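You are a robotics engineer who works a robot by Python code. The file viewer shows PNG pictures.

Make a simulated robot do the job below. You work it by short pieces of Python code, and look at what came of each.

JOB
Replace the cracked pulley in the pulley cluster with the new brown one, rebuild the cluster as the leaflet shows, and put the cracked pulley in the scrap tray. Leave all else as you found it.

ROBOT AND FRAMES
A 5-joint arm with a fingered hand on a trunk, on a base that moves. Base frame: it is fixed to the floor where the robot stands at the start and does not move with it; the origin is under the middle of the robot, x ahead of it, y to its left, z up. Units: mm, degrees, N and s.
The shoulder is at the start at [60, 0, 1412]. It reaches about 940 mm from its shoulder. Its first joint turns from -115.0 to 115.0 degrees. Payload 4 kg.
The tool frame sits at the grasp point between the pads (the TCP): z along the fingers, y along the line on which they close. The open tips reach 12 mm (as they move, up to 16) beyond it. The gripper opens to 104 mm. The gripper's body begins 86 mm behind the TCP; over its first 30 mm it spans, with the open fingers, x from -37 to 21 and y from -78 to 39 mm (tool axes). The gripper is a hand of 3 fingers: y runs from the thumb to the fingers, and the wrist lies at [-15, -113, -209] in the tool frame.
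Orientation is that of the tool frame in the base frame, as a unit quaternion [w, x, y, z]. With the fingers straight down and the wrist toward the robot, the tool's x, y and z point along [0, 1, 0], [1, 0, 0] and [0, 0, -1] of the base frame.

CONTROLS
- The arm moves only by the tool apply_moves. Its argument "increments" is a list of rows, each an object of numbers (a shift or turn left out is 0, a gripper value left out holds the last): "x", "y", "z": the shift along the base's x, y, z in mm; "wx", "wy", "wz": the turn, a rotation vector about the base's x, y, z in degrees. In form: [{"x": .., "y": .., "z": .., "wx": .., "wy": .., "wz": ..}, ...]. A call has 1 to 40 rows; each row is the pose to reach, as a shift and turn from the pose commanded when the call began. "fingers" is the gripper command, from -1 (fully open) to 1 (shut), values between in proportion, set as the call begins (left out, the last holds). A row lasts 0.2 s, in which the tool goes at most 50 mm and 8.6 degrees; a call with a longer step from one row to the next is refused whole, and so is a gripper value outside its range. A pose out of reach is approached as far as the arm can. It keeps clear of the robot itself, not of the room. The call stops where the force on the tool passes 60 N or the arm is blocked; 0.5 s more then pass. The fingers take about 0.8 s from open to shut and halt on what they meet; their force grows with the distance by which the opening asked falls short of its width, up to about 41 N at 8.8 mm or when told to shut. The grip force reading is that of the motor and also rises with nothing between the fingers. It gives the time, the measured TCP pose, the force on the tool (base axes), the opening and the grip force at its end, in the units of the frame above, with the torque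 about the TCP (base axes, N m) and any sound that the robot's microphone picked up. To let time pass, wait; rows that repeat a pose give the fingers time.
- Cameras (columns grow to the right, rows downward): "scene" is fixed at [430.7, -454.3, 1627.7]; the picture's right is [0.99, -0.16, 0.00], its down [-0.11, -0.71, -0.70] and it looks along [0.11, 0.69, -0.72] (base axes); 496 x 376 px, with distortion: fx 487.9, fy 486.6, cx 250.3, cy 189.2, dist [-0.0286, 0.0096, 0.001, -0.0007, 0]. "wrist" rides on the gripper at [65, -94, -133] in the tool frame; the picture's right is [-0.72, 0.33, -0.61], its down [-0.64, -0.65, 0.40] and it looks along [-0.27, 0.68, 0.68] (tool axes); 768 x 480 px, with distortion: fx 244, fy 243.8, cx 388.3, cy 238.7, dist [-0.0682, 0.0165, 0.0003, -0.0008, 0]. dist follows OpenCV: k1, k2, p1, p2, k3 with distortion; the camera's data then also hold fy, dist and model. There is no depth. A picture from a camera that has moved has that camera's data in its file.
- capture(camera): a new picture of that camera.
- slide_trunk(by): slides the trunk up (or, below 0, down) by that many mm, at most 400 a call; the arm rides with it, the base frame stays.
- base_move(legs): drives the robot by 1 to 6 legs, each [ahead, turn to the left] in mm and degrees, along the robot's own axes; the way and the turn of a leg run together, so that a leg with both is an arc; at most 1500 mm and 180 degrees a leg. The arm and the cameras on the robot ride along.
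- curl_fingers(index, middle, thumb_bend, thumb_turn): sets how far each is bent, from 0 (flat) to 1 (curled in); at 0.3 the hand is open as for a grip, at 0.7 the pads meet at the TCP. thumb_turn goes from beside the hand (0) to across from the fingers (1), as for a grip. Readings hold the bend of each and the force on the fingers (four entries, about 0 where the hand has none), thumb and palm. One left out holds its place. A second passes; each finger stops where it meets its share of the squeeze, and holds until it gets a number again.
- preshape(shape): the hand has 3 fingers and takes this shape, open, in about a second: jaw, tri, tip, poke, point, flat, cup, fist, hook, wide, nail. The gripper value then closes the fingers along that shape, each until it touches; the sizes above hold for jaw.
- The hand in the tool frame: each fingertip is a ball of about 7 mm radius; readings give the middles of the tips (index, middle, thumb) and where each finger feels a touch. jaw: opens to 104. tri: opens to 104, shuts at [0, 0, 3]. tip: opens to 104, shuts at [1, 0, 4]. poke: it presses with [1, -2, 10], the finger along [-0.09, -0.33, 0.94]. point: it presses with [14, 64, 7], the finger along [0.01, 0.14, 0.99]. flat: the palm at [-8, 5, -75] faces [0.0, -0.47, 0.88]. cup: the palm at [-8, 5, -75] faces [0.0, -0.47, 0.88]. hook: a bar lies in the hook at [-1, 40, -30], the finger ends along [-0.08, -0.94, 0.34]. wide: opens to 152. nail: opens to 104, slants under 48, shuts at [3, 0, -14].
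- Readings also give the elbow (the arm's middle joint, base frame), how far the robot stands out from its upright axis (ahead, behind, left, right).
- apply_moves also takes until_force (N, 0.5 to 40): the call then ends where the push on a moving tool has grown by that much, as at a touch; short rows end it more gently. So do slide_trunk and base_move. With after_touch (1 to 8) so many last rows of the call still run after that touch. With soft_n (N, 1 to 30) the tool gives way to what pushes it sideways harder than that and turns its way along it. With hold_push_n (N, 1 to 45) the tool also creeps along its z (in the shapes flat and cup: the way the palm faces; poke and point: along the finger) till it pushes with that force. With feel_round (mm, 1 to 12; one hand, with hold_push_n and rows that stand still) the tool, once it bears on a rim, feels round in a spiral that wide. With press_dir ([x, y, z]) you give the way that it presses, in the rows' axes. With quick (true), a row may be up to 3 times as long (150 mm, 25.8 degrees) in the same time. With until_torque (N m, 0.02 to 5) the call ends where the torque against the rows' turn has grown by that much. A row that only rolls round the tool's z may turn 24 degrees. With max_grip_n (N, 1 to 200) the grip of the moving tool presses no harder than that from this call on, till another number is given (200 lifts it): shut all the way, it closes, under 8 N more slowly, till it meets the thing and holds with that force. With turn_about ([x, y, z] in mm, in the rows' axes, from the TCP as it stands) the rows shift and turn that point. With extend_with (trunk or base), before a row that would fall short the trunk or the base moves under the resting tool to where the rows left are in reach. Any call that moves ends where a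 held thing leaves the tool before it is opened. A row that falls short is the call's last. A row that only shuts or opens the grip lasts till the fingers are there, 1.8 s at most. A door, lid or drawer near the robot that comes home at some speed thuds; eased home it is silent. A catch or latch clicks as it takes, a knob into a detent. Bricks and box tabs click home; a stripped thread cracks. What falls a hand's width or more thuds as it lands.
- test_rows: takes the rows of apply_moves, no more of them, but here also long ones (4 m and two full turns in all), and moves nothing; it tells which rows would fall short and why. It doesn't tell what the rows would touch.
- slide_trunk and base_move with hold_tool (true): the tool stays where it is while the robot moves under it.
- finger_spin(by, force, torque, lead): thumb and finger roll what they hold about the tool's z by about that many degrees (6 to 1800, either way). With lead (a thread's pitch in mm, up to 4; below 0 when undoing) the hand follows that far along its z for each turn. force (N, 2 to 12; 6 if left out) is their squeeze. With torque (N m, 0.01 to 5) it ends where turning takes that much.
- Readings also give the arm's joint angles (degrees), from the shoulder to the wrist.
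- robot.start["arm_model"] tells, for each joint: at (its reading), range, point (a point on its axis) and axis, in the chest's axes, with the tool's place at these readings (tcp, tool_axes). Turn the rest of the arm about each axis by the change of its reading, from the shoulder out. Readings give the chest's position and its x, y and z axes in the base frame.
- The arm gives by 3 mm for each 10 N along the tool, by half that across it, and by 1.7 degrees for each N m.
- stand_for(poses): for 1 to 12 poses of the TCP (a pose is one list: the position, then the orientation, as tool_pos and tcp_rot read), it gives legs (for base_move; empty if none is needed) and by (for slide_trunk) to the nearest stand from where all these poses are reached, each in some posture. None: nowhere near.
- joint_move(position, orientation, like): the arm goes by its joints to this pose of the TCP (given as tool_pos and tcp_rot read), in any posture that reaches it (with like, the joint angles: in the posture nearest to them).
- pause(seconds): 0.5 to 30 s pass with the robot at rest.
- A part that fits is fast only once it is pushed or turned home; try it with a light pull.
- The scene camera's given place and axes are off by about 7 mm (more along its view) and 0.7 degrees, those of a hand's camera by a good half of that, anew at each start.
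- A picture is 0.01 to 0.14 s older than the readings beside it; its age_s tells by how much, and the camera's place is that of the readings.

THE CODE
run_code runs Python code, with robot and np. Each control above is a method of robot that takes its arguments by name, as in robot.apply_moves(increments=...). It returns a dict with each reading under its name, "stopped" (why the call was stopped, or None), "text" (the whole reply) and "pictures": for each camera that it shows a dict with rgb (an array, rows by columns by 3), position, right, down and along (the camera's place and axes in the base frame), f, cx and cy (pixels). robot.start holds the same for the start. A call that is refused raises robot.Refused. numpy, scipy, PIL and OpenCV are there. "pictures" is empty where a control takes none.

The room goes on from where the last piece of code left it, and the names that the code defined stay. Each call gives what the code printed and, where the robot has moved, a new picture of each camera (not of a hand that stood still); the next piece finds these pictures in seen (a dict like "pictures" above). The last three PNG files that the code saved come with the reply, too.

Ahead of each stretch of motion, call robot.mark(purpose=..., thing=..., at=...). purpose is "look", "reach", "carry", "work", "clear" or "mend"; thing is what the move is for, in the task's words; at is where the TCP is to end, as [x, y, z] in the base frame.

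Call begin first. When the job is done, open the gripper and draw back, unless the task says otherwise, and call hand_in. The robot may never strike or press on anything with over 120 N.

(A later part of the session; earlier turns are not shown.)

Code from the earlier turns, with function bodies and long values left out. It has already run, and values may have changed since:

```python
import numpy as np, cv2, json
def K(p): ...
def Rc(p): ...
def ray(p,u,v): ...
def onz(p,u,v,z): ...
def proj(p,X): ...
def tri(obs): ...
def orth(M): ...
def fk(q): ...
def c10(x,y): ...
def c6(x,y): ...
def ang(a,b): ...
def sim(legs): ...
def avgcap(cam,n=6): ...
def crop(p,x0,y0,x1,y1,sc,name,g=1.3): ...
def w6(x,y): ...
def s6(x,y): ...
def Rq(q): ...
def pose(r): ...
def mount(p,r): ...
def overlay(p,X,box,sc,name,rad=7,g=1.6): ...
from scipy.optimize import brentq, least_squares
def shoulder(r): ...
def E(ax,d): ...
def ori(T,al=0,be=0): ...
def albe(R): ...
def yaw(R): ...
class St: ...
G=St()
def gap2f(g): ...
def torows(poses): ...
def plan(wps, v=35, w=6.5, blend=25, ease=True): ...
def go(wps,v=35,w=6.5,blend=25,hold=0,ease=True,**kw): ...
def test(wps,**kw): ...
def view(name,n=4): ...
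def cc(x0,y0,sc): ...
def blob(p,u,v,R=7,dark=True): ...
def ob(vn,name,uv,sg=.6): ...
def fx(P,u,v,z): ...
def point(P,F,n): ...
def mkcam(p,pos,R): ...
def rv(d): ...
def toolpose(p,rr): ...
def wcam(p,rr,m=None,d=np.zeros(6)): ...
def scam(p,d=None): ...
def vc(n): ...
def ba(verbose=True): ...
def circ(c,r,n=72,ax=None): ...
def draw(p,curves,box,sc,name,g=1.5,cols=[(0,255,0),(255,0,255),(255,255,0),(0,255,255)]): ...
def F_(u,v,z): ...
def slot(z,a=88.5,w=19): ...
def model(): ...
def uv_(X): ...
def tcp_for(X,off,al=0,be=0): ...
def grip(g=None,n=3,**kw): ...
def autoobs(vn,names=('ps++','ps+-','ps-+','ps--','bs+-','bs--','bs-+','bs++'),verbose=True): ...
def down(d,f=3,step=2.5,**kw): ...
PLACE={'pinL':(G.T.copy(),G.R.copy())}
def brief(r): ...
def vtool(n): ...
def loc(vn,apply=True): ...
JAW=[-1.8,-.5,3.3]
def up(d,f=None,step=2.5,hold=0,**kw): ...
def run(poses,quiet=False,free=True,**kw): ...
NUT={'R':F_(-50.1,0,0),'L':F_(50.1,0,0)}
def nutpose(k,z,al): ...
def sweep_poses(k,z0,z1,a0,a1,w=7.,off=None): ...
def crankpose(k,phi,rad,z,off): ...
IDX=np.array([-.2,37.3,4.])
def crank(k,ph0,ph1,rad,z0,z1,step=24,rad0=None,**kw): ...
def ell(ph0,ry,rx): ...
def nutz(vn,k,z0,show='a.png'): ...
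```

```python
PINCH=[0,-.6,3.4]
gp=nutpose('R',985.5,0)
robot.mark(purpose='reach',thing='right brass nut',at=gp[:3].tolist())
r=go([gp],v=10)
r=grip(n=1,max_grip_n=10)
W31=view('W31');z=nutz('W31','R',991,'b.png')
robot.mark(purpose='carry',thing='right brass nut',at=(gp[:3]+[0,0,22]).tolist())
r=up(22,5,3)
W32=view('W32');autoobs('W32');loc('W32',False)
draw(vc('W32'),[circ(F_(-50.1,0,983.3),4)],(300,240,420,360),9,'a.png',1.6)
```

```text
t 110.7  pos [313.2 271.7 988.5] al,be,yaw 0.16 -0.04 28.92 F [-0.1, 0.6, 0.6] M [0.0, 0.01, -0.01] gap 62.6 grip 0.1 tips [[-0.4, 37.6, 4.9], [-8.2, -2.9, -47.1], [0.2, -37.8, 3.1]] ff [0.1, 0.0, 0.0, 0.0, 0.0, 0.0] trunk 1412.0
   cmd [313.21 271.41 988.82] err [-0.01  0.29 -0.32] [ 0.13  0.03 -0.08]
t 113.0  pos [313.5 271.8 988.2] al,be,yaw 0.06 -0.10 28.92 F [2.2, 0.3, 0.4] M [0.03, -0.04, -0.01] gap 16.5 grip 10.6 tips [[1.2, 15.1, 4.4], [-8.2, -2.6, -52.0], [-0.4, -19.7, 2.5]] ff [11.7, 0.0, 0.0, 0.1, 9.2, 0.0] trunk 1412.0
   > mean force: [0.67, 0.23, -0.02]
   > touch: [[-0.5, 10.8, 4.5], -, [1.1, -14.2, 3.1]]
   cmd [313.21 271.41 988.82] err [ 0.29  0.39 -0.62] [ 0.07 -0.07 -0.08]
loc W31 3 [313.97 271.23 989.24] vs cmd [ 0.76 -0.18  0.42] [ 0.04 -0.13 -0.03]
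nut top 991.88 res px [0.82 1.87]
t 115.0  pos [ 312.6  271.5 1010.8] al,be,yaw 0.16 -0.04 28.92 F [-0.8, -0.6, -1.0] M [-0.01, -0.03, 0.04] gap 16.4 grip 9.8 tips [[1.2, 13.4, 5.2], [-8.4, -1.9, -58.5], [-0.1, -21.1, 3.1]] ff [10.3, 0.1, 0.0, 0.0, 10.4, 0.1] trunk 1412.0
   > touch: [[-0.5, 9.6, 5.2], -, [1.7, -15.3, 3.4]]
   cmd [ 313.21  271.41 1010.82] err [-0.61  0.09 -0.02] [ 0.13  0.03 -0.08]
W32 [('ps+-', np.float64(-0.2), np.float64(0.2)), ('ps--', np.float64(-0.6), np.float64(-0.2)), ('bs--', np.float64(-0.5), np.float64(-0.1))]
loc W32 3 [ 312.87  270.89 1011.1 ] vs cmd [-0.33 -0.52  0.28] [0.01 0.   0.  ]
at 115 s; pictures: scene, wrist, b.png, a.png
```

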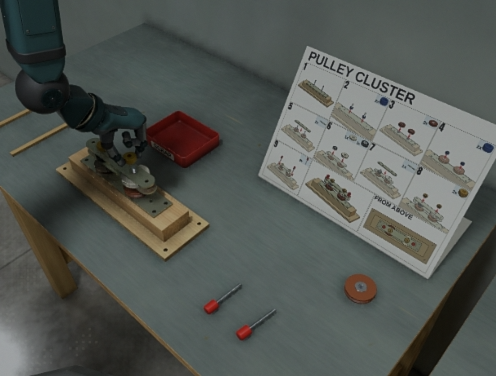

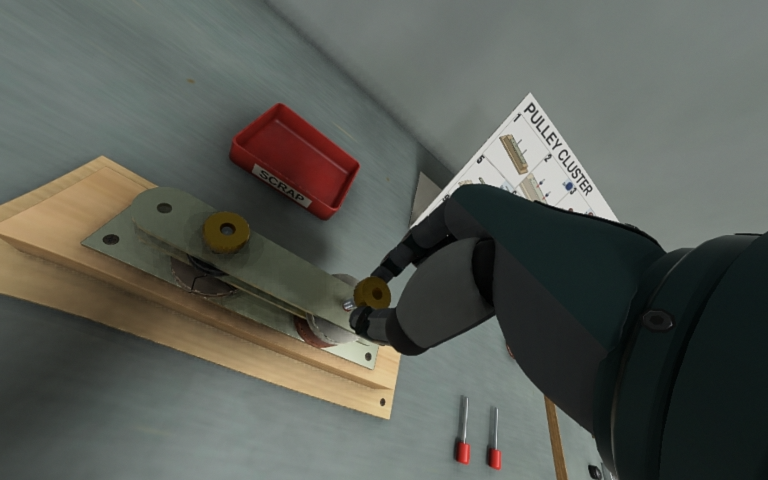

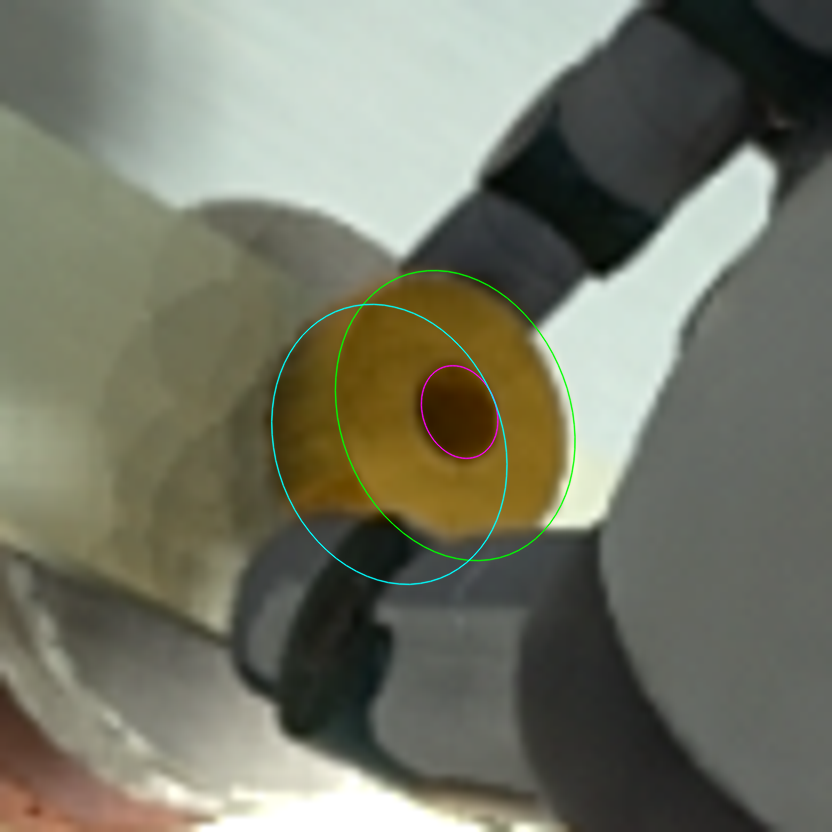

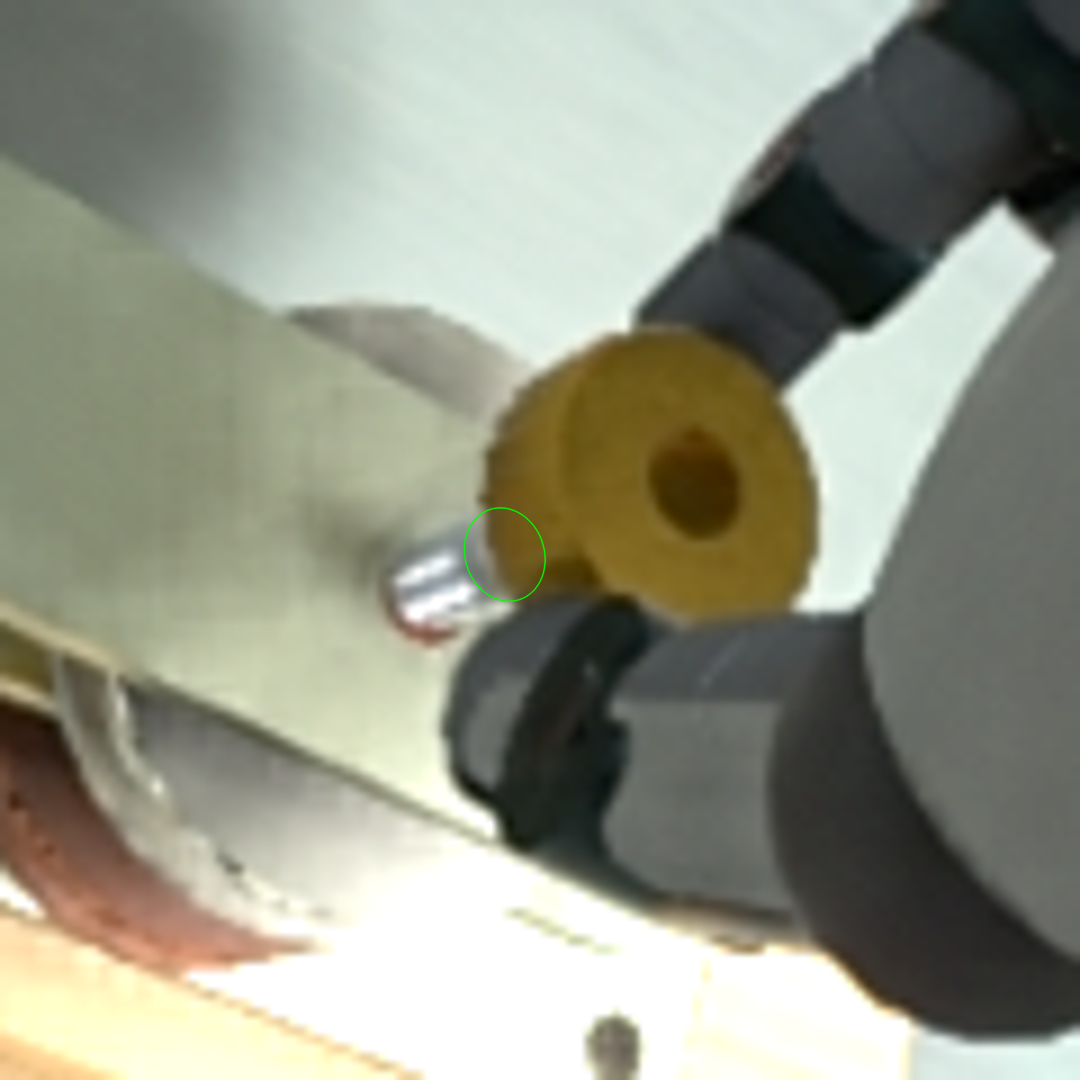

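```python
ZT=860.3
tg=np.array(tcp_for(F_(-245,15,ZT+10.5),PINCH,0))
robot.mark(purpose='carry',thing='right brass nut',at=tg[:3].tolist())
r=go([list(F_(-215,10,1015))+[0,0],tg+[0,0,50,0,0],tg+[0,0,7,0,0]],blend=50)
r=down(14,2.5,2)
W33=view('W33');crop(W33,320,240,440,360,8,'a.png',1.4)
if r['stopped']:
    PLACE['nutR']=(G.T.copy(),G.R.copy())
    robot.mark(purpose='clear',thing='right brass nut',at=(G.T+[0,0,50]).tolist())
    r=grip(38,n=1)
    W34=view('W34');crop(W34,320,240,440,360,8,'b.png',1.4)
    gp=nutpose('L',981.5,20)
    robot.mark(purpose='reach',thing='left brass nut',at=gp[:3].tolist())
    r=go([list(G.T+[0,0,150])+[0,0],gp+[0,0,45,0,0],gp+[0,0,18,0,0]],blend=60)
    view('W35');z=nutz('W35','L',986.3,'c.png')
```

```text
t 117.6  pos [445.3 128.5 880.8] al,be,yaw -0.09 -0.08 5.84 F [-0.5, -0.3, -0.8] M [0.04, 0.02, -0.01] gap 16.5 grip 10.3 tips [[-0.2, 13.9, 5.3], [-8.4, -1.9, -58.5], [-0.2, -20.8, 2.8]] ff [9.7, 0.1, 0.0, 0.0, 9.7, 0.0] trunk 1412.1
   > touch: [[-0.2, 9.9, 4.9], -, [1.5, -16.7, 3.3]]
   cmd [445.75 127.66 881.12] err [-0.45  0.84 -0.32] [-0.06 -0.07  0.24]
t 119.3 STOP pos [445.3 127.7 873.4] al,be,yaw -0.16 0.01 5.84 F [-0.1, -0.5, 0.4] M [0.0, -0.02, 0.02] gap 16.6 grip 10.1 tips [[0.4, 13.1, 3.5], [-8.4, -1.9, -58.5], [-0.2, -20.8, 2.8]] ff [10.7, 0.0, 0.0, 0.0, 10.4, 0.1] trunk 1412.0
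   > touch: [[0.0, 9.2, 4.8], -, [2.3, -16.1, 3.1]]
   > stopped in row 6: the force on the tool changed by as much as was asked; the commanded pose now lies on the row's line, as far along as the tool got
   cmd [445.75 127.66 873.4 ] err [-0.45  0.04  0.  ] [-0.15  0.01  0.25]
t 120.6  pos [445.2 127.7 873.1] al,be,yaw -0.16 0.01 5.84 F [0.7, 1.0, 0.5] M [-0.02, -0.02, -0.03] gap 37.4 grip 0.0 tips [[-0.2, 26.9, 4.4], [-8.4, -4.6, -47.9], [0.0, -27.5, 2.7]] ff [0.4, 0.0, 0.0, 0.0, 0.0, 0.1] trunk 1412.0
   > mean force: [-0.01, 0.09, 0.35]
   > touch: [[2.7, 29.4, 12.8], -, -]
   cmd [445.75 127.66 873.4 ] err [-0.55  0.04 -0.3 ] [-0.15  0.01  0.25]
t 124.1  pos [ 250.5  346.9 1002.1] al,be,yaw 20.04 0.29 16.57 F [0.0, -0.5, -0.1] M [0.01, -0.02, -0.01] gap 38.3 grip 0.0 tips [[-0.3, 26.1, 4.2], [-8.4, -4.6, -47.9], [0.0, -27.5, 2.7]] ff [0.0, 0.0, 0.0, 0.0, 0.1, 0.0] trunk 1412.1
   cmd [ 251.29  348.37 1002.58] err [-0.79 -1.47 -0.48] [-0.03  0.24 -0.06]
loc W35 6 [ 250.73  347.14 1001.92] vs cmd [-0.56 -1.23 -0.66] [-0.18  0.15  0.07]
nut top 987.64 res px [0.5  0.33]
at 124 s; pictures: scene, wrist, a.png, b.png, c.png
```

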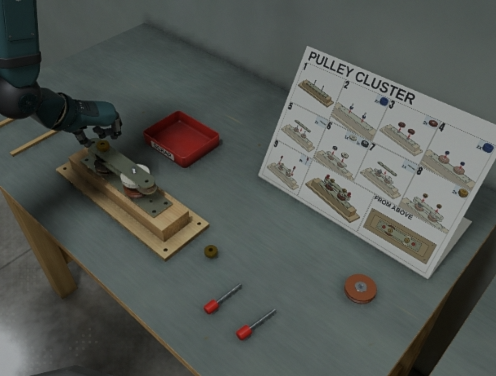

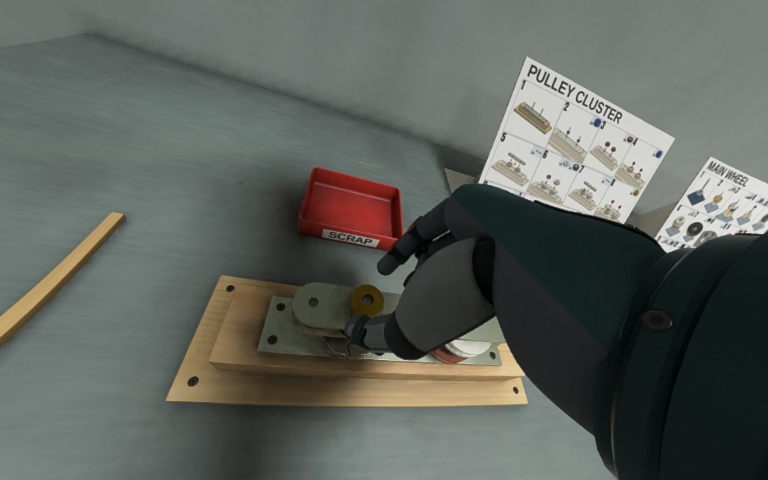

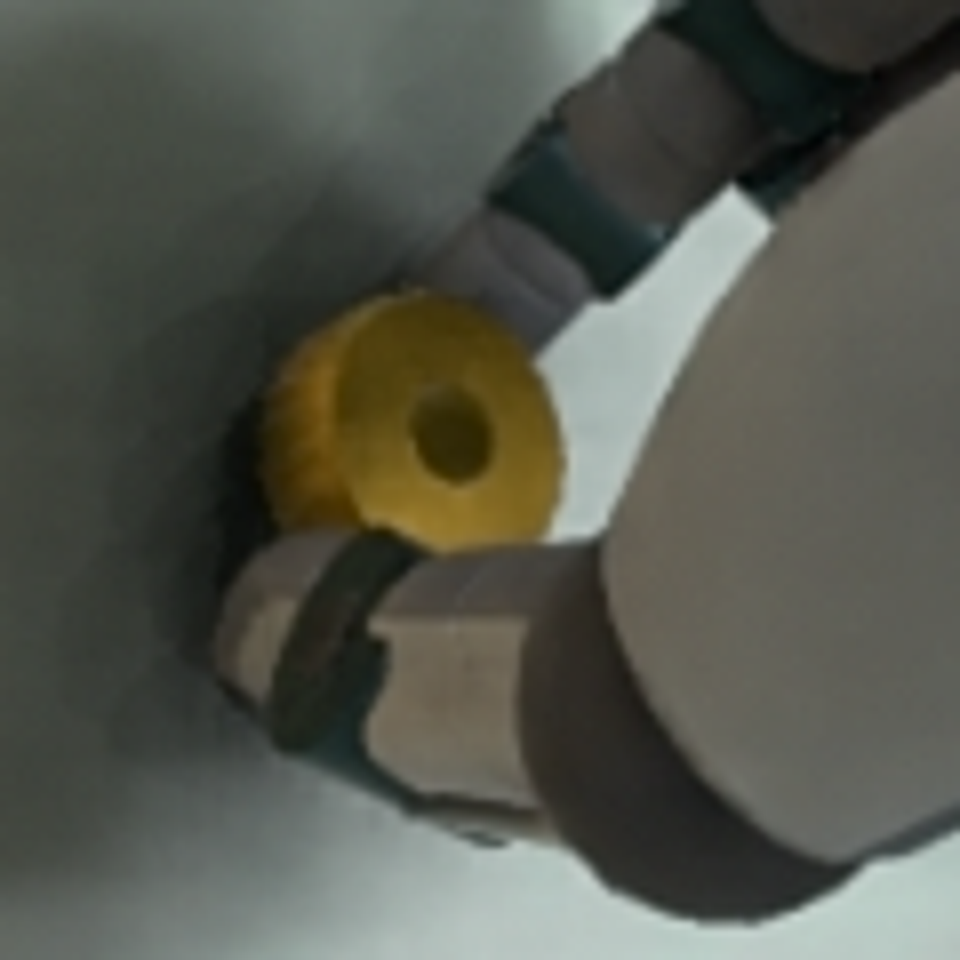

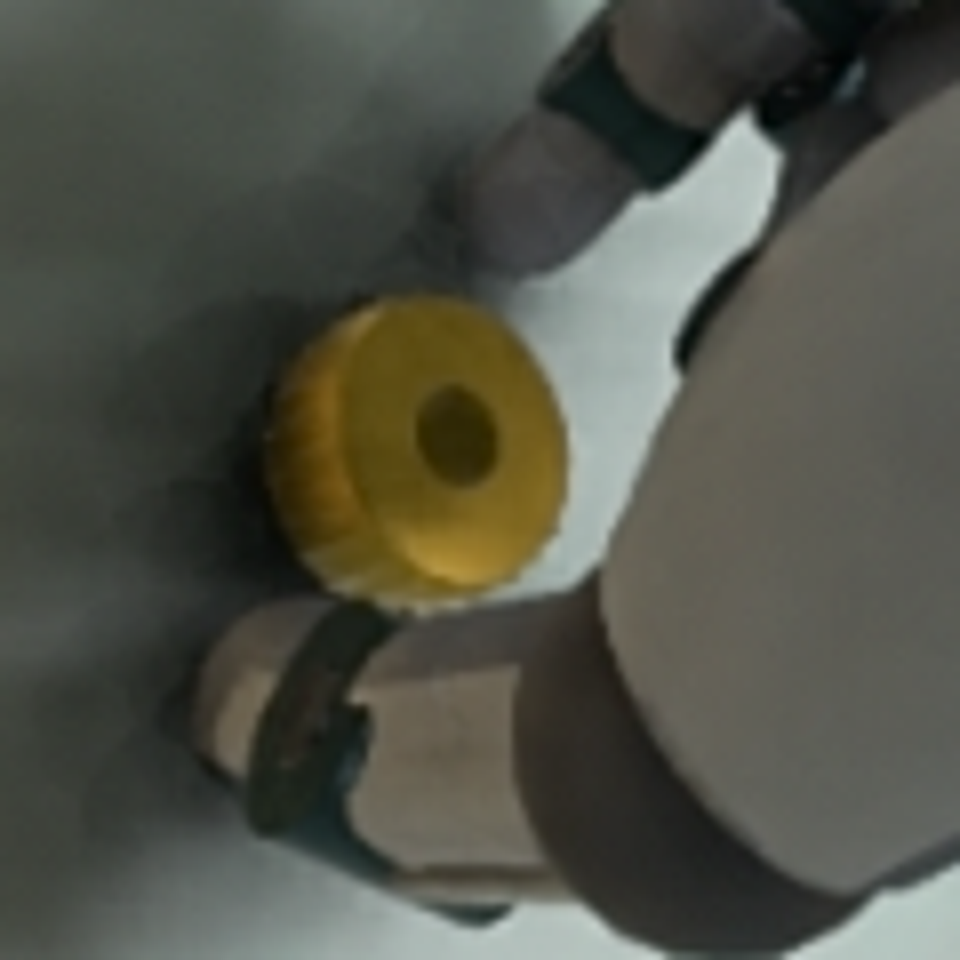

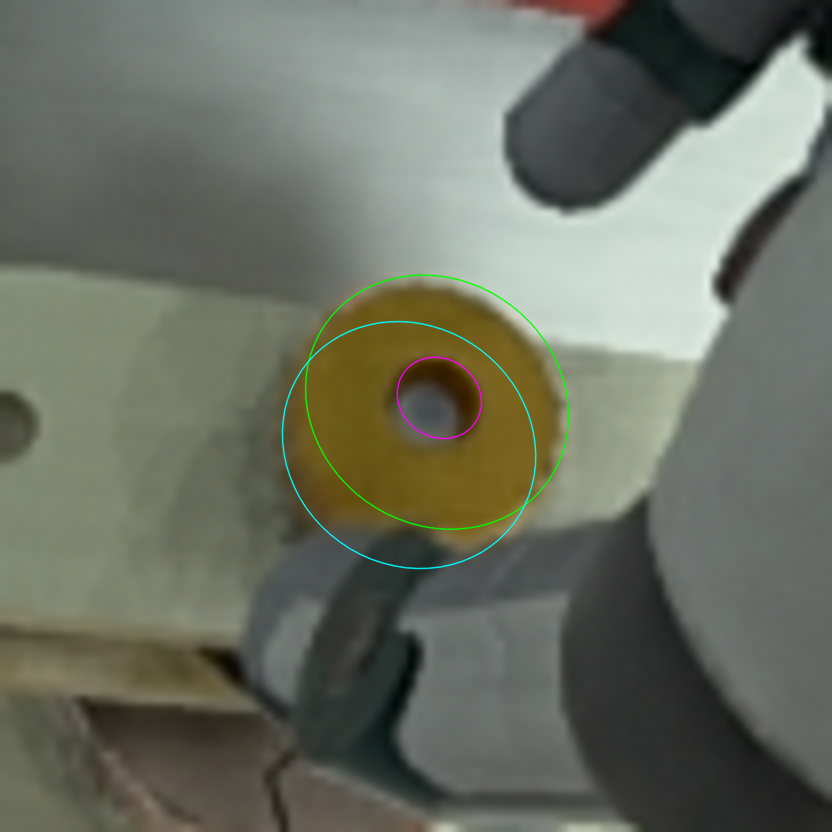

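```python
ob('W35','nut+',blob(vc('W35'),*proj(vc('W35'),NUT['L']+[0,0,986.3])[0],R=8) if False else cc(int(proj(vc('W35'),NUT['L']+[0,0,982.3])[0][0])-52,int(proj(vc('W35'),NUT['L']+[0,0,982.3])[0][1])-52,8)(434,402),.6)
loc('W35',True)
r=go([gp],v=7,until_force=6)
robot.mark(purpose='work',thing='left brass nut',at=nutpose('L',981.5,-15)[:3].tolist())
r=grip(n=1,max_grip_n=30)
r=run(sweep_poses('L',981.5,981.7,20,-12,5),free=False,until_torque=.6)
view('W36');z=nutz('W36','L',986.3,'a.png')
```

```text
loc W35 7 [ 250.74  347.11 1001.93] vs cmd [-0.56 -1.25 -0.64] [-0.17  0.15  0.07]
t 125.4  pos [252.6 351.2 984.7] al,be,yaw 19.97 0.36 16.74 F [-0.6, -0.1, -0.4] M [-0.02, -0.01, 0.04] gap 38.3 grip 0.1 tips [[-0.3, 26.1, 4.2], [-8.4, -4.6, -47.9], [0.0, -27.5, 2.7]] ff [0.0, 0.1, 0.1, 0.1, 0.0, 0.1] trunk 1412.0
   cmd [251.71 349.23 984.7 ] err [0.89 1.97 0.  ] [-0.1   0.27  0.08]
t 126.9  pos [251.4 350.6 984.3] al,be,yaw 19.97 0.36 16.74 F [-1.4, 0.7, -0.8] M [-0.02, 0.01, 0.03] gap 17.0 grip 29.9 tips [[-0.4, 15.1, 4.4], [-8.4, -4.9, -51.8], [-0.5, -18.3, 2.8]] ff [29.3, 0.1, 0.0, 0.0, 30.0, 0.1] trunk 1412.0
   > mean force: [-0.42, 0.06, 0.24]
   > touch: [[0.1, 11.3, 3.8], -, [0.6, -14.0, 3.0]]
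   cmd [251.71 349.23 984.7 ] err [-0.31  1.37 -0.4 ] [-0.1   0.27  0.08]
t 129.5  pos [250.3 352.7 985.9] al,be,yaw -11.95 -0.15 60.77 F [-7.1, 4.9, -0.9] M [0.0, 0.03, -0.26] gap 15.7 grip 29.5 tips [[-0.5, 13.8, 4.7], [-8.2, -2.7, -57.4], [8.4, -13.8, 1.3]] ff [28.2, 0.0, 0.1, 0.0, 33.5, 0.0] trunk 1411.6
   > touch: [[1.5, 10.7, 2.7], -, [7.4, -11.9, 1.7]]
   cmd [250.26 350.54 985.03] err [0.04 2.16 0.87] [ 0.16 -0.03 -0.2 ]
loc W36 5 [250.16 352.15 986.13] vs cmd [-0.1   1.61  1.1 ] [ 0.05  0.   -0.14]
nut top 989.78 res px [ 1.74 10.54]
at 130 s; pictures: scene, wrist, a.png
```

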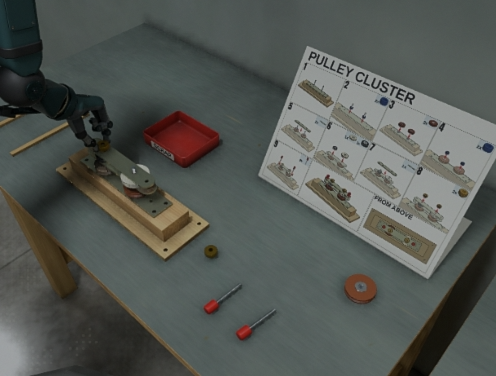

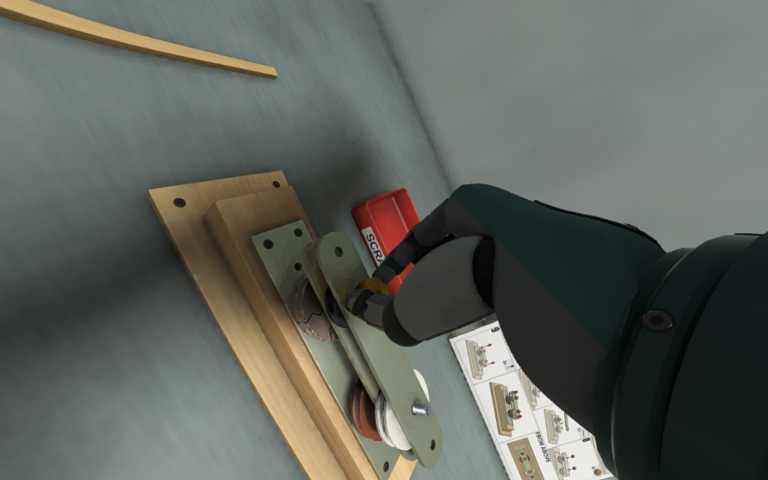

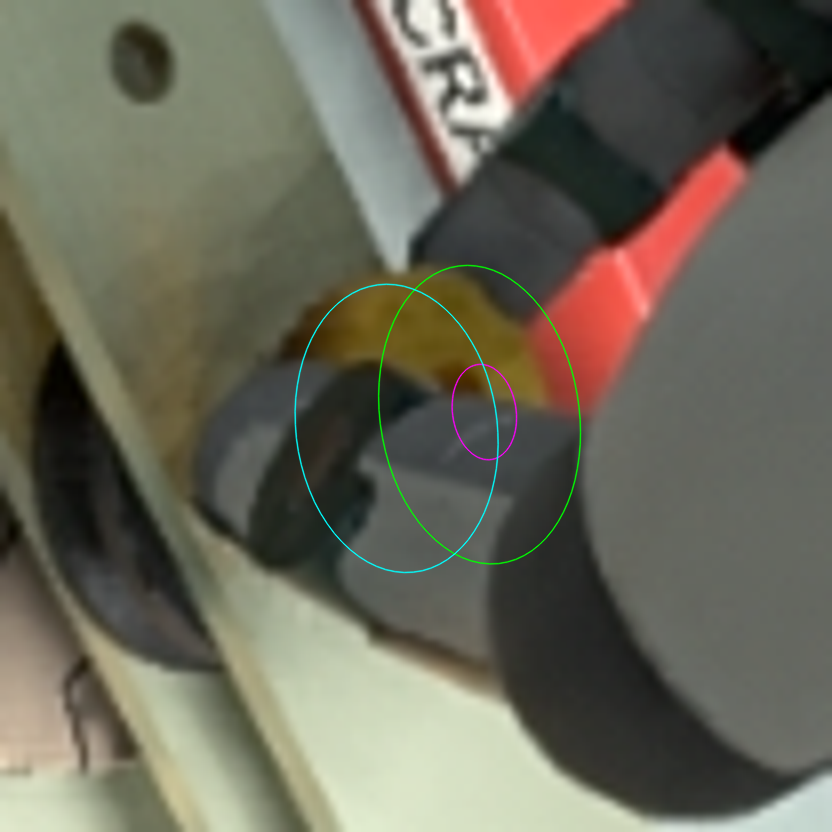

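```python
r=run(sweep_poses('L',981.7,981.2,-12,-27,5),free=False,until_torque=.3)
view('W37');z=nutz('W37','L',986.3,'a.png')
```

```text
t 130.9  pos [247.2 354.2 984.8] al,be,yaw -26.95 -0.06 78.92 F [-8.3, 8.5, -0.8] M [-0.07, 0.19, -0.15] gap 15.2 grip 29.6 tips [[1.1, 12.5, 3.8], [-8.2, -2.7, -57.4], [11.1, -9.6, 1.0]] ff [27.0, 0.1, 0.1, 0.0, 31.2, 0.0] trunk 1411.7
   > touch: [[0.7, 9.4, 2.6], -, [9.0, -13.2, 8.3]]
   cmd [249.19 350.57 984.23] err [-1.99  3.63  0.57] [0.07 0.04 0.19]
loc W37 3 [247.78 353.25 985.15] vs cmd [-1.41  2.68  0.92] [-0.03  0.05  0.1 ]
nut top 988.38 res px [-0.94 15.89]
at 131 s; pictures: scene, wrist, a.png
```

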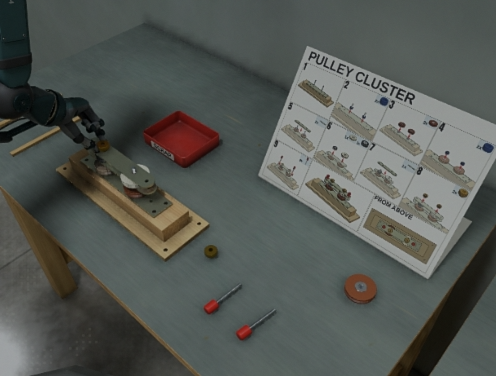

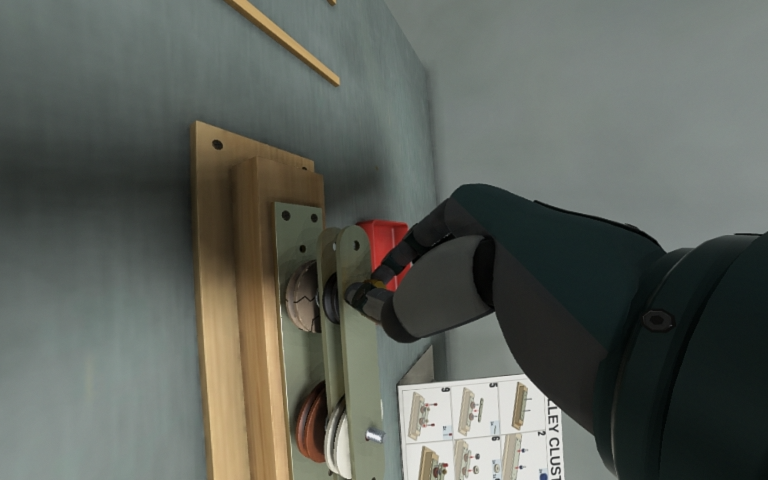

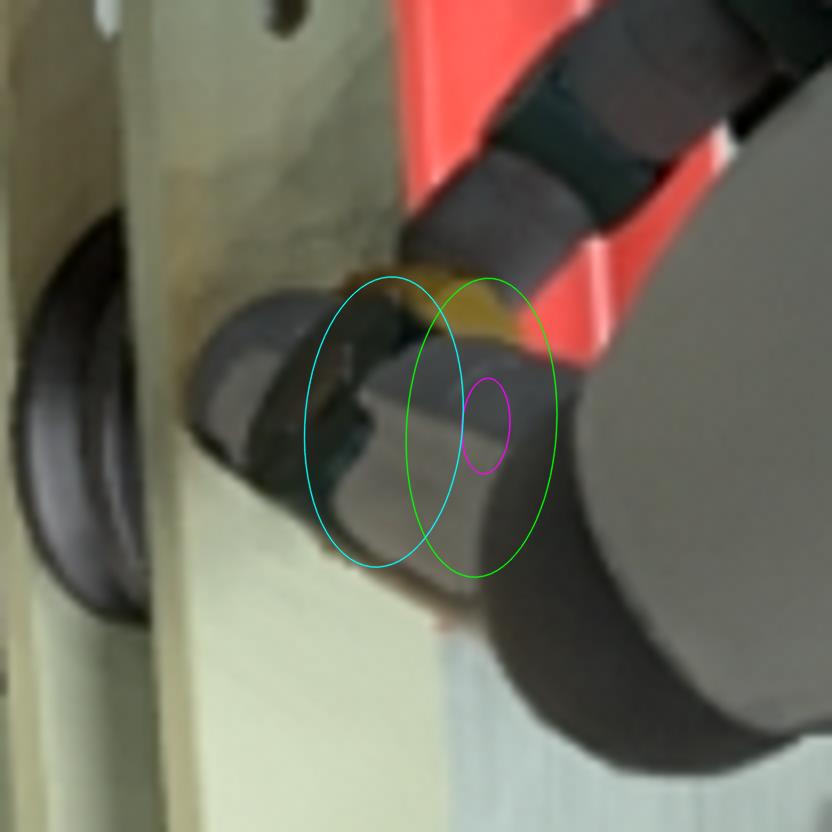

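```python
r=grip(38,n=1)
r=run(sweep_poses('L',982,982,-27,25,8))
r=grip(n=1,max_grip_n=22)
r=run(sweep_poses('L',982,982,25,0,6),free=False,until_torque=.5)
view('W38');z=nutz('W38','L',986.3,'a.png')
```

```text
t 132.6  pos [249.1 351.3 985.4] al,be,yaw -27.05 -0.15 79.06 F [0.3, -0.1, -0.3] M [0.01, -0.02, 0.0] gap 40.9 grip 0.1 tips [[-0.2, 25.9, 5.3], [-9.0, -3.8, -47.1], [-1.0, -28.3, 2.2]] ff [0.0, 0.0, 0.0, 0.0, 0.0, 0.0] trunk 1411.7
   > mean force: [-1.86, 1.56, -0.28]
   cmd [249.19 350.57 984.23] err [-0.09  0.73  1.17] [ 0.14 -0.08  0.33]
t 135.2  pos [251.  349.  985.3] al,be,yaw 24.98 0.27 11.53 F [1.4, -1.2, 0.3] M [-0.02, 0.01, 0.01] gap 40.9 grip 0.1 tips [[-0.2, 25.9, 5.3], [-8.7, -4.2, -47.3], [-1.0, -28.3, 2.2]] ff [0.0, 0.1, 0.1, 0.1, 0.1, 0.0] trunk 1411.7
   cmd [251.36 348.51 985.13] err [-0.36  0.49  0.17] [-0.06  0.21  0.12]
t 136.9  pos [251.3 348.9 985.1] al,be,yaw 24.73 0.18 11.68 F [-0.4, -2.2, -0.2] M [-0.04, 0.09, -0.13] gap 23.7 grip 22.3 tips [[7.3, 15.5, 4.3], [-8.9, -3.7, -52.5], [0.3, -17.4, 1.5]] ff [16.9, 0.0, 0.1, 0.0, 18.0, 0.1] trunk 1411.7
   > mean force: [0.0, 0.11, 0.03]
   > touch: [[6.5, 11.3, 3.7], -, [1.1, -13.7, 3.2]]
   cmd [251.36 348.51 985.13] err [-0.06  0.39 -0.03] [-0.28  0.07  0.27]
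t 138.8  pos [251.2 352.7 986.3] al,be,yaw 0.23 -0.53 43.33 F [-8.8, 9.3, -0.3] M [0.09, -0.03, -0.1] gap 19.9 grip 21.9 tips [[0.4, 13.2, 2.3], [-9.2, -2.7, -57.8], [8.9, -16.4, 1.5]] ff [17.0, 0.1, 0.1, 0.0, 22.1, 0.0] trunk 1411.4
   > touch: [[0.5, 10.1, 2.4], -, [5.2, -12.9, 2.2]]
   cmd [251.02 350.09 985.4 ] err [0.18 2.61 0.9 ] [ 0.53 -0.23 -0.24]
loc W38 5 [250.7  353.19 985.65] vs cmd [-0.31  3.1   0.25] [ 0.34 -0.09 -0.19]
nut top 992.11 res px [3.46 8.23]
at 139 s; pictures: scene, wrist, a.png
```

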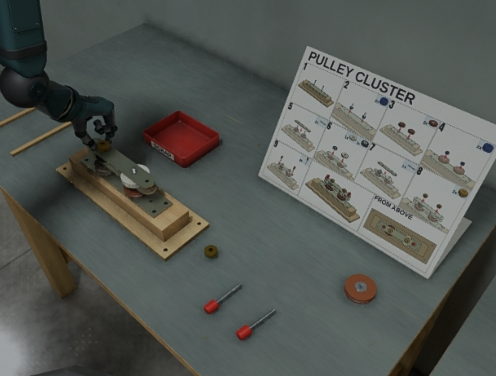

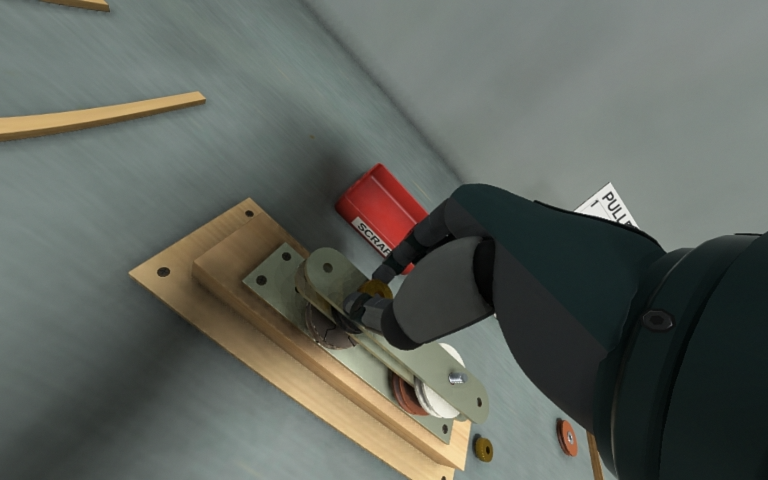

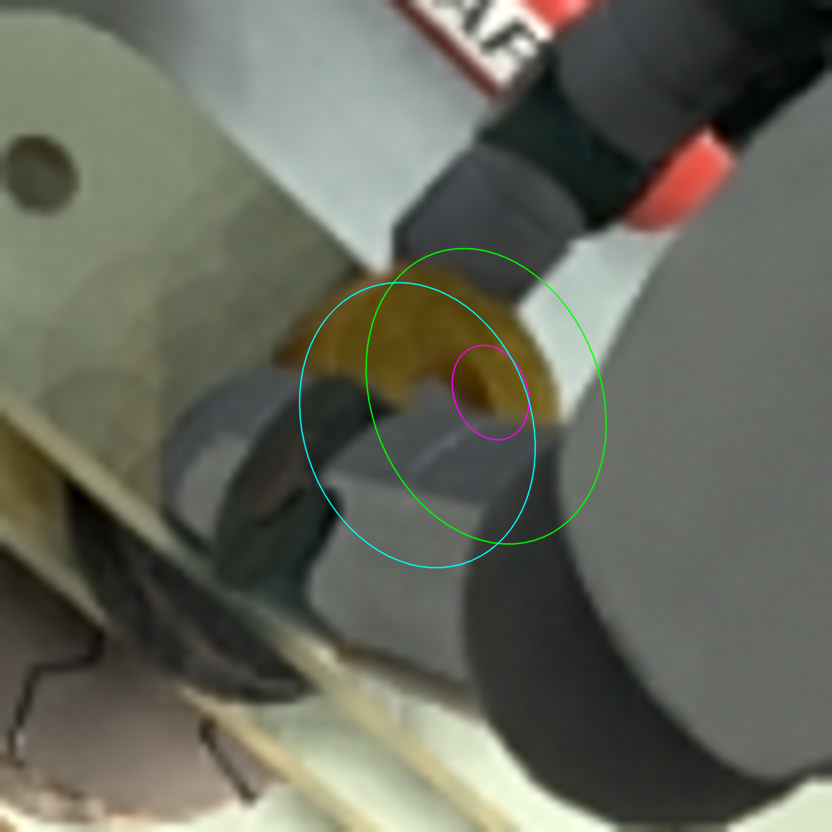

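```python
PH={'R':29,'L':43.5}
p0=crankpose('L',PH['L'],21,981.5,IDX)
ps=[(G.T.copy(),G.R.copy())]*2+[(G.T+(p0[0]-G.T)*u,ori(G.T+(p0[0]-G.T)*u)) for u in(.3,.65,1)]
r=run(ps,fingers=gap2f(60),max_grip_n=10)
view('W39');z=nutz('W39','L',986.3,'a.png')
r=crank('L',PH['L'],PH['L']+720,ell(PH['L'],10,15.5),981.3,982.8,step=27)
view('W40');z=nutz('W40','L',988,'b.png')
```

```text
t 141.7  pos [239.1 340.5 985.6] al,be,yaw -0.06 -0.15 43.84 F [0.4, -0.6, -0.3] M [0.0, -0.02, 0.0] gap 61.6 grip 0.0 tips [[-0.3, 37.2, 3.8], [-7.9, -4.2, -47.7], [0.1, -38.2, 2.7]] ff [0.1, 0.1, 0.0, 0.0, 0.1, 0.0] trunk 1412.4
   cmd [238.75 338.94 985.52] err [0.35 1.56 0.08] [ 0.05 -0.12  0.2 ]
loc W39 6 [239.48 339.11 985.61] vs cmd [0.73 0.17 0.09] [-0.08 -0.13  0.2 ]
nut top 985.85 res px [0.21 0.42]
t 147.6  pos [228.8 314.4 987. ] al,be,yaw 0.22 0.35 42.20 F [2.1, -40.4, 4.8] M [0.06, -0.09, -0.96] gap 49.2 grip 0.0 tips [[-1.2, 23.9, 2.7], [-7.9, -4.2, -47.7], [0.1, -37.6, 3.8]] ff [37.5, 0.0, 0.0, 0.0, 0.0, 0.0] trunk 1412.6
   > touch: [[3.3, 31.7, 0.9], -, -]
   cmd [228.8 314.4 987. ] err [0. 0. 0.] [0. 0. 0.]
loc W40 6 [228.71 313.48 987.73] vs cmd [ -1.97 -17.5    0.93] [-0.07  0.24 -1.3 ]
nut top 985.6 res px [0.75 1.13]
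at 148 s; pictures: scene, wrist, a.png, b.png
```

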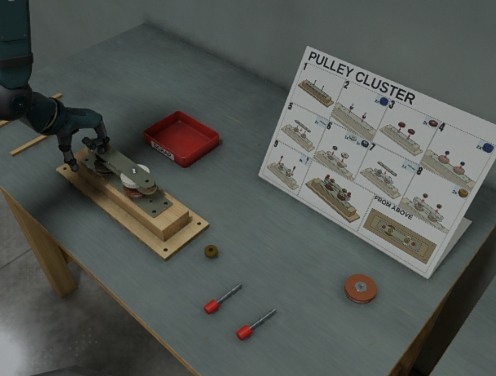

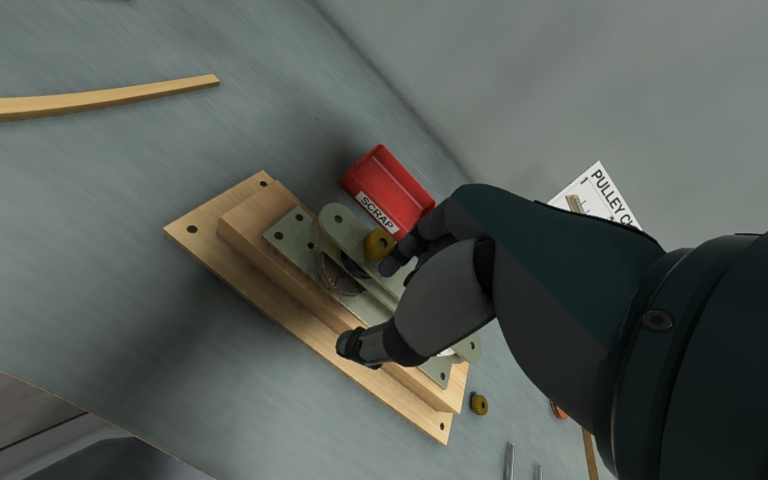

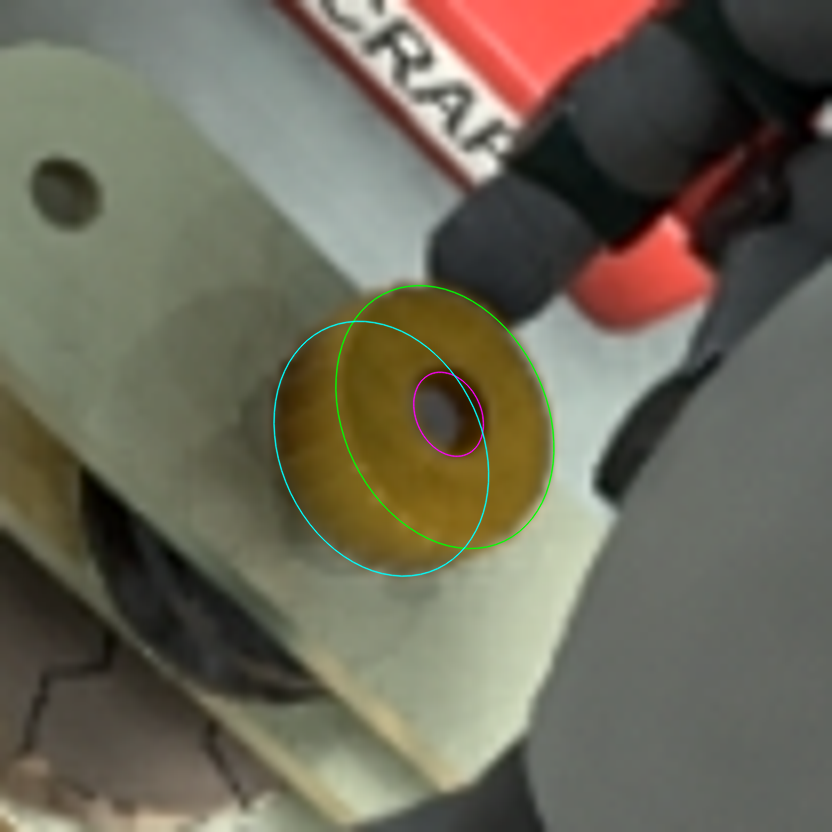

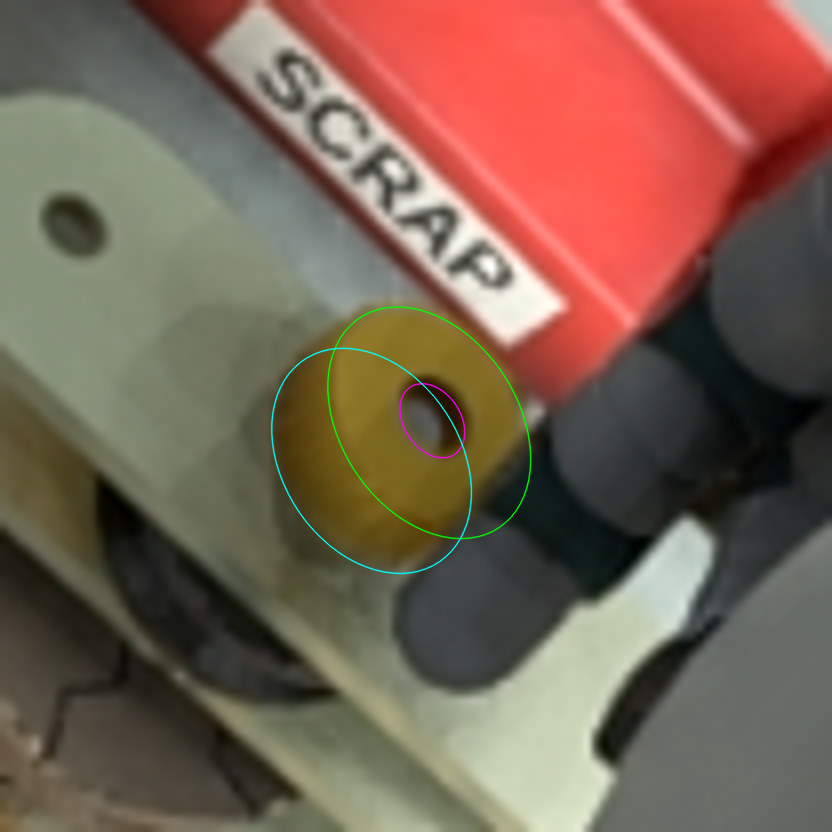

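```python
print(G.T,G.r['text'][-400:])
robot.mark(purpose='mend',thing='left brass nut',at=[251,350,1003])
p1=crankpose('L',261,24,983,IDX)[0]
ps=[(G.T+(p1-G.T)*u,ori(G.T+(p1-G.T)*u)) for u in(.3,.6,.85,1)]+[(p1+[0,0,d],ori(p1)) for d in(8,18)]
r=run(ps,free=False)
gj=np.array(tcp_for(NUT['L']+[0,0,982],JAW,12))
r=go([gj+[0,0,19,0,0]],v=20)
r=robot.preshape(shape='jaw');G.r=r
view('W41');z=nutz('W41','L',986.3,'a.png')
```

```text
[230.69 330.98 986.8 ] 0.9], -, -]
joint angles: [22.9, 60.5, 0.0, 136.6, 0.0, -53.7, 0.1]
elbow: [210.1, 274.9, 1548.9]
joints allow a turn about the tool's z of: [0.0, 0.0]
trunk travel left (down, up): [-925.0, 65.0]
robot x, y, heading: [-48.7, 8.4, 65.2]
stands out: [442.0, 286.0, 326.0, 326.0]
chest position: [-49.2, 6.0, 1412.6]
chest axes: [[0.4194, 0.9078, 0.004], [-0.9078, 0.4194, 0.0019], [0.0, -0.0044, 1.0]]
t 149.5  pos [ 220.2  300.8 1006.1] al,be,yaw -0.11 -0.30 41.48 F [0.9, -0.2, -0.2] M [0.03, 0.04, -0.03] gap 65.9 grip 0.1 tips [[1.2, 43.6, 2.9], [-7.9, -4.2, -47.7], [0.1, -37.6, 3.8]] ff [0.0, 0.0, 0.0, 0.0, 0.1, 0.1] trunk 1412.3
   cmd [ 218.71  301.46 1005.  ] err [ 1.49 -0.66  1.1 ] [ 0.11 -0.3   0.09]
t 151.0  pos [ 249.9  350.3 1003.9] al,be,yaw 11.97 -0.20 26.95 F [0.7, -0.1, -0.3] M [0.01, 0.02, -0.03] gap 64.7 grip 0.1 tips [[0.2, 38.1, 3.9], [-7.9, -4.2, -47.7], [0.2, -38.1, 2.3]] ff [0.0, 0.0, 0.1, 0.0, 0.0, 0.0] trunk 1412.3
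   cmd [ 250.42  350.75 1004.46] err [-0.52 -0.45 -0.56] [ 0.05 -0.15  0.19]
loc W41 6 [ 250.32  351.08 1004.43] vs cmd [-0.1   0.33 -0.03] [-0.02 -0.03  0.14]
nut top 985.98 res px [0.28 0.33]
at 152 s; pictures: scene, wrist, a.png
```

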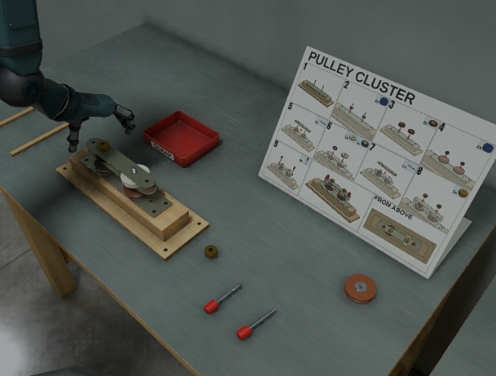

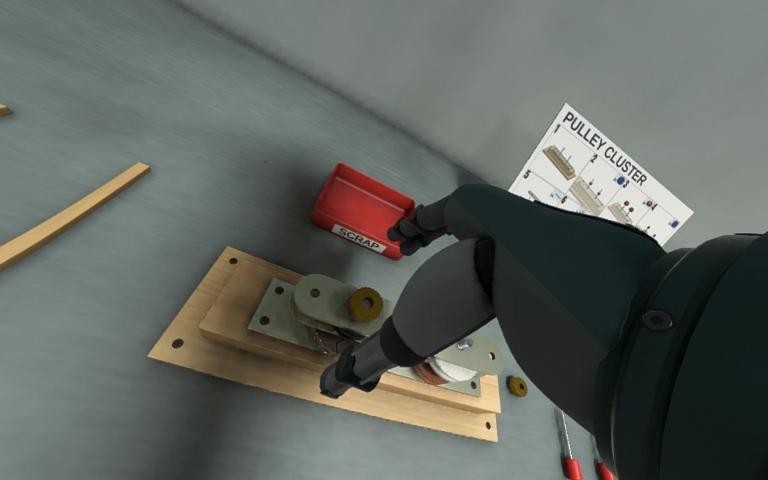

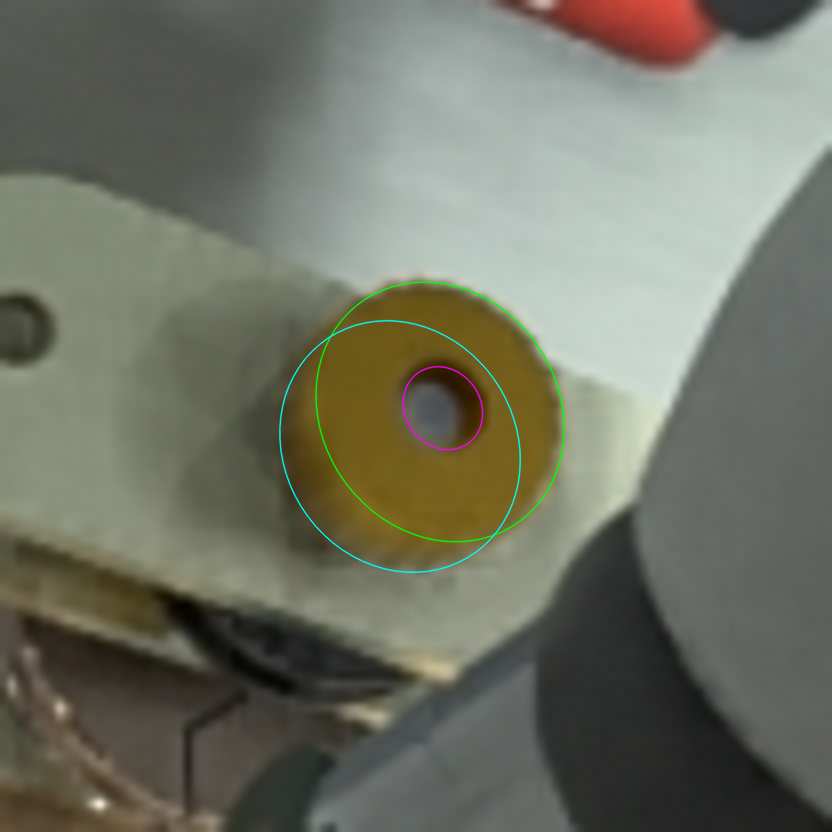

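```python
r=go([gj],v=6,until_force=6,fingers=gap2f(44))
robot.mark(purpose='work',thing='left brass nut',at=gj[:3].tolist())
r=grip(n=1,max_grip_n=200)
r=run(sweep_poses('L',982,982,12,-2,4,off=JAW),free=False,until_torque=.7)
view('W42');crop(vc('W42'),320,240,440,360,8,'a.png',1.4)
```

```text
t 155.7  pos [251.7 351.  985.1] al,be,yaw 11.97 -0.20 26.95 F [0.4, 0.2, -0.3] M [0.02, -0.03, 0.0] gap 44.5 grip 0.1 tips [[5.8, 29.1, 4.2], [-10.2, 30.0, 4.6], [-0.3, -30.3, 2.8]] ff [0.0, 0.0, 0.0, 0.1, 0.1, 0.0] trunk 1412.3
   cmd [250.78 350.89 985.5 ] err [ 0.92  0.11 -0.4 ] [ 0.05 -0.15  0.19]
t 157.2  pos [251.7 353.  984.7] al,be,yaw 11.88 -0.27 27.04 F [-2.3, 5.7, -0.3] M [0.01, -0.04, 0.17] gap 17.8 grip 41.2 tips [[2.8, 14.1, 3.7], [-12.0, 13.1, 2.9], [-0.2, -18.5, 3.0]] ff [24.0, 11.0, 0.0, 0.1, 29.0, 0.1] trunk 1412.7
   > mean force: [0.01, 0.27, 0.07]
   > touch: [[1.2, 10.2, 3.3], [-9.0, 10.5, 4.2], [-0.8, -14.2, 1.7]]
   cmd [250.78 350.89 985.5 ] err [ 0.92  2.11 -0.8 ] [ 0.   -0.26  0.28]
t 159.1  pos [250.3 352.7 985.4] al,be,yaw -1.89 0.12 46.93 F [-5.9, 5.6, -0.3] M [0.08, -0.03, -0.06] gap 13.9 grip 40.7 tips [[7.5, 11.9, 3.6], [-11.8, 14.2, 2.3], [4.5, -15.6, 2.1]] ff [23.3, 15.9, 0.1, 0.0, 36.6, 0.0] trunk 1412.8
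   > touch: [[4.8, 9.5, 3.9], [-9.7, 10.4, 2.6], [1.8, -13.0, 2.1]]
   cmd [249.53 351.35 985.24] err [0.77 1.35 0.16] [-0.01  0.16  0.1 ]
at 159 s; pictures: scene, wrist, a.png
```

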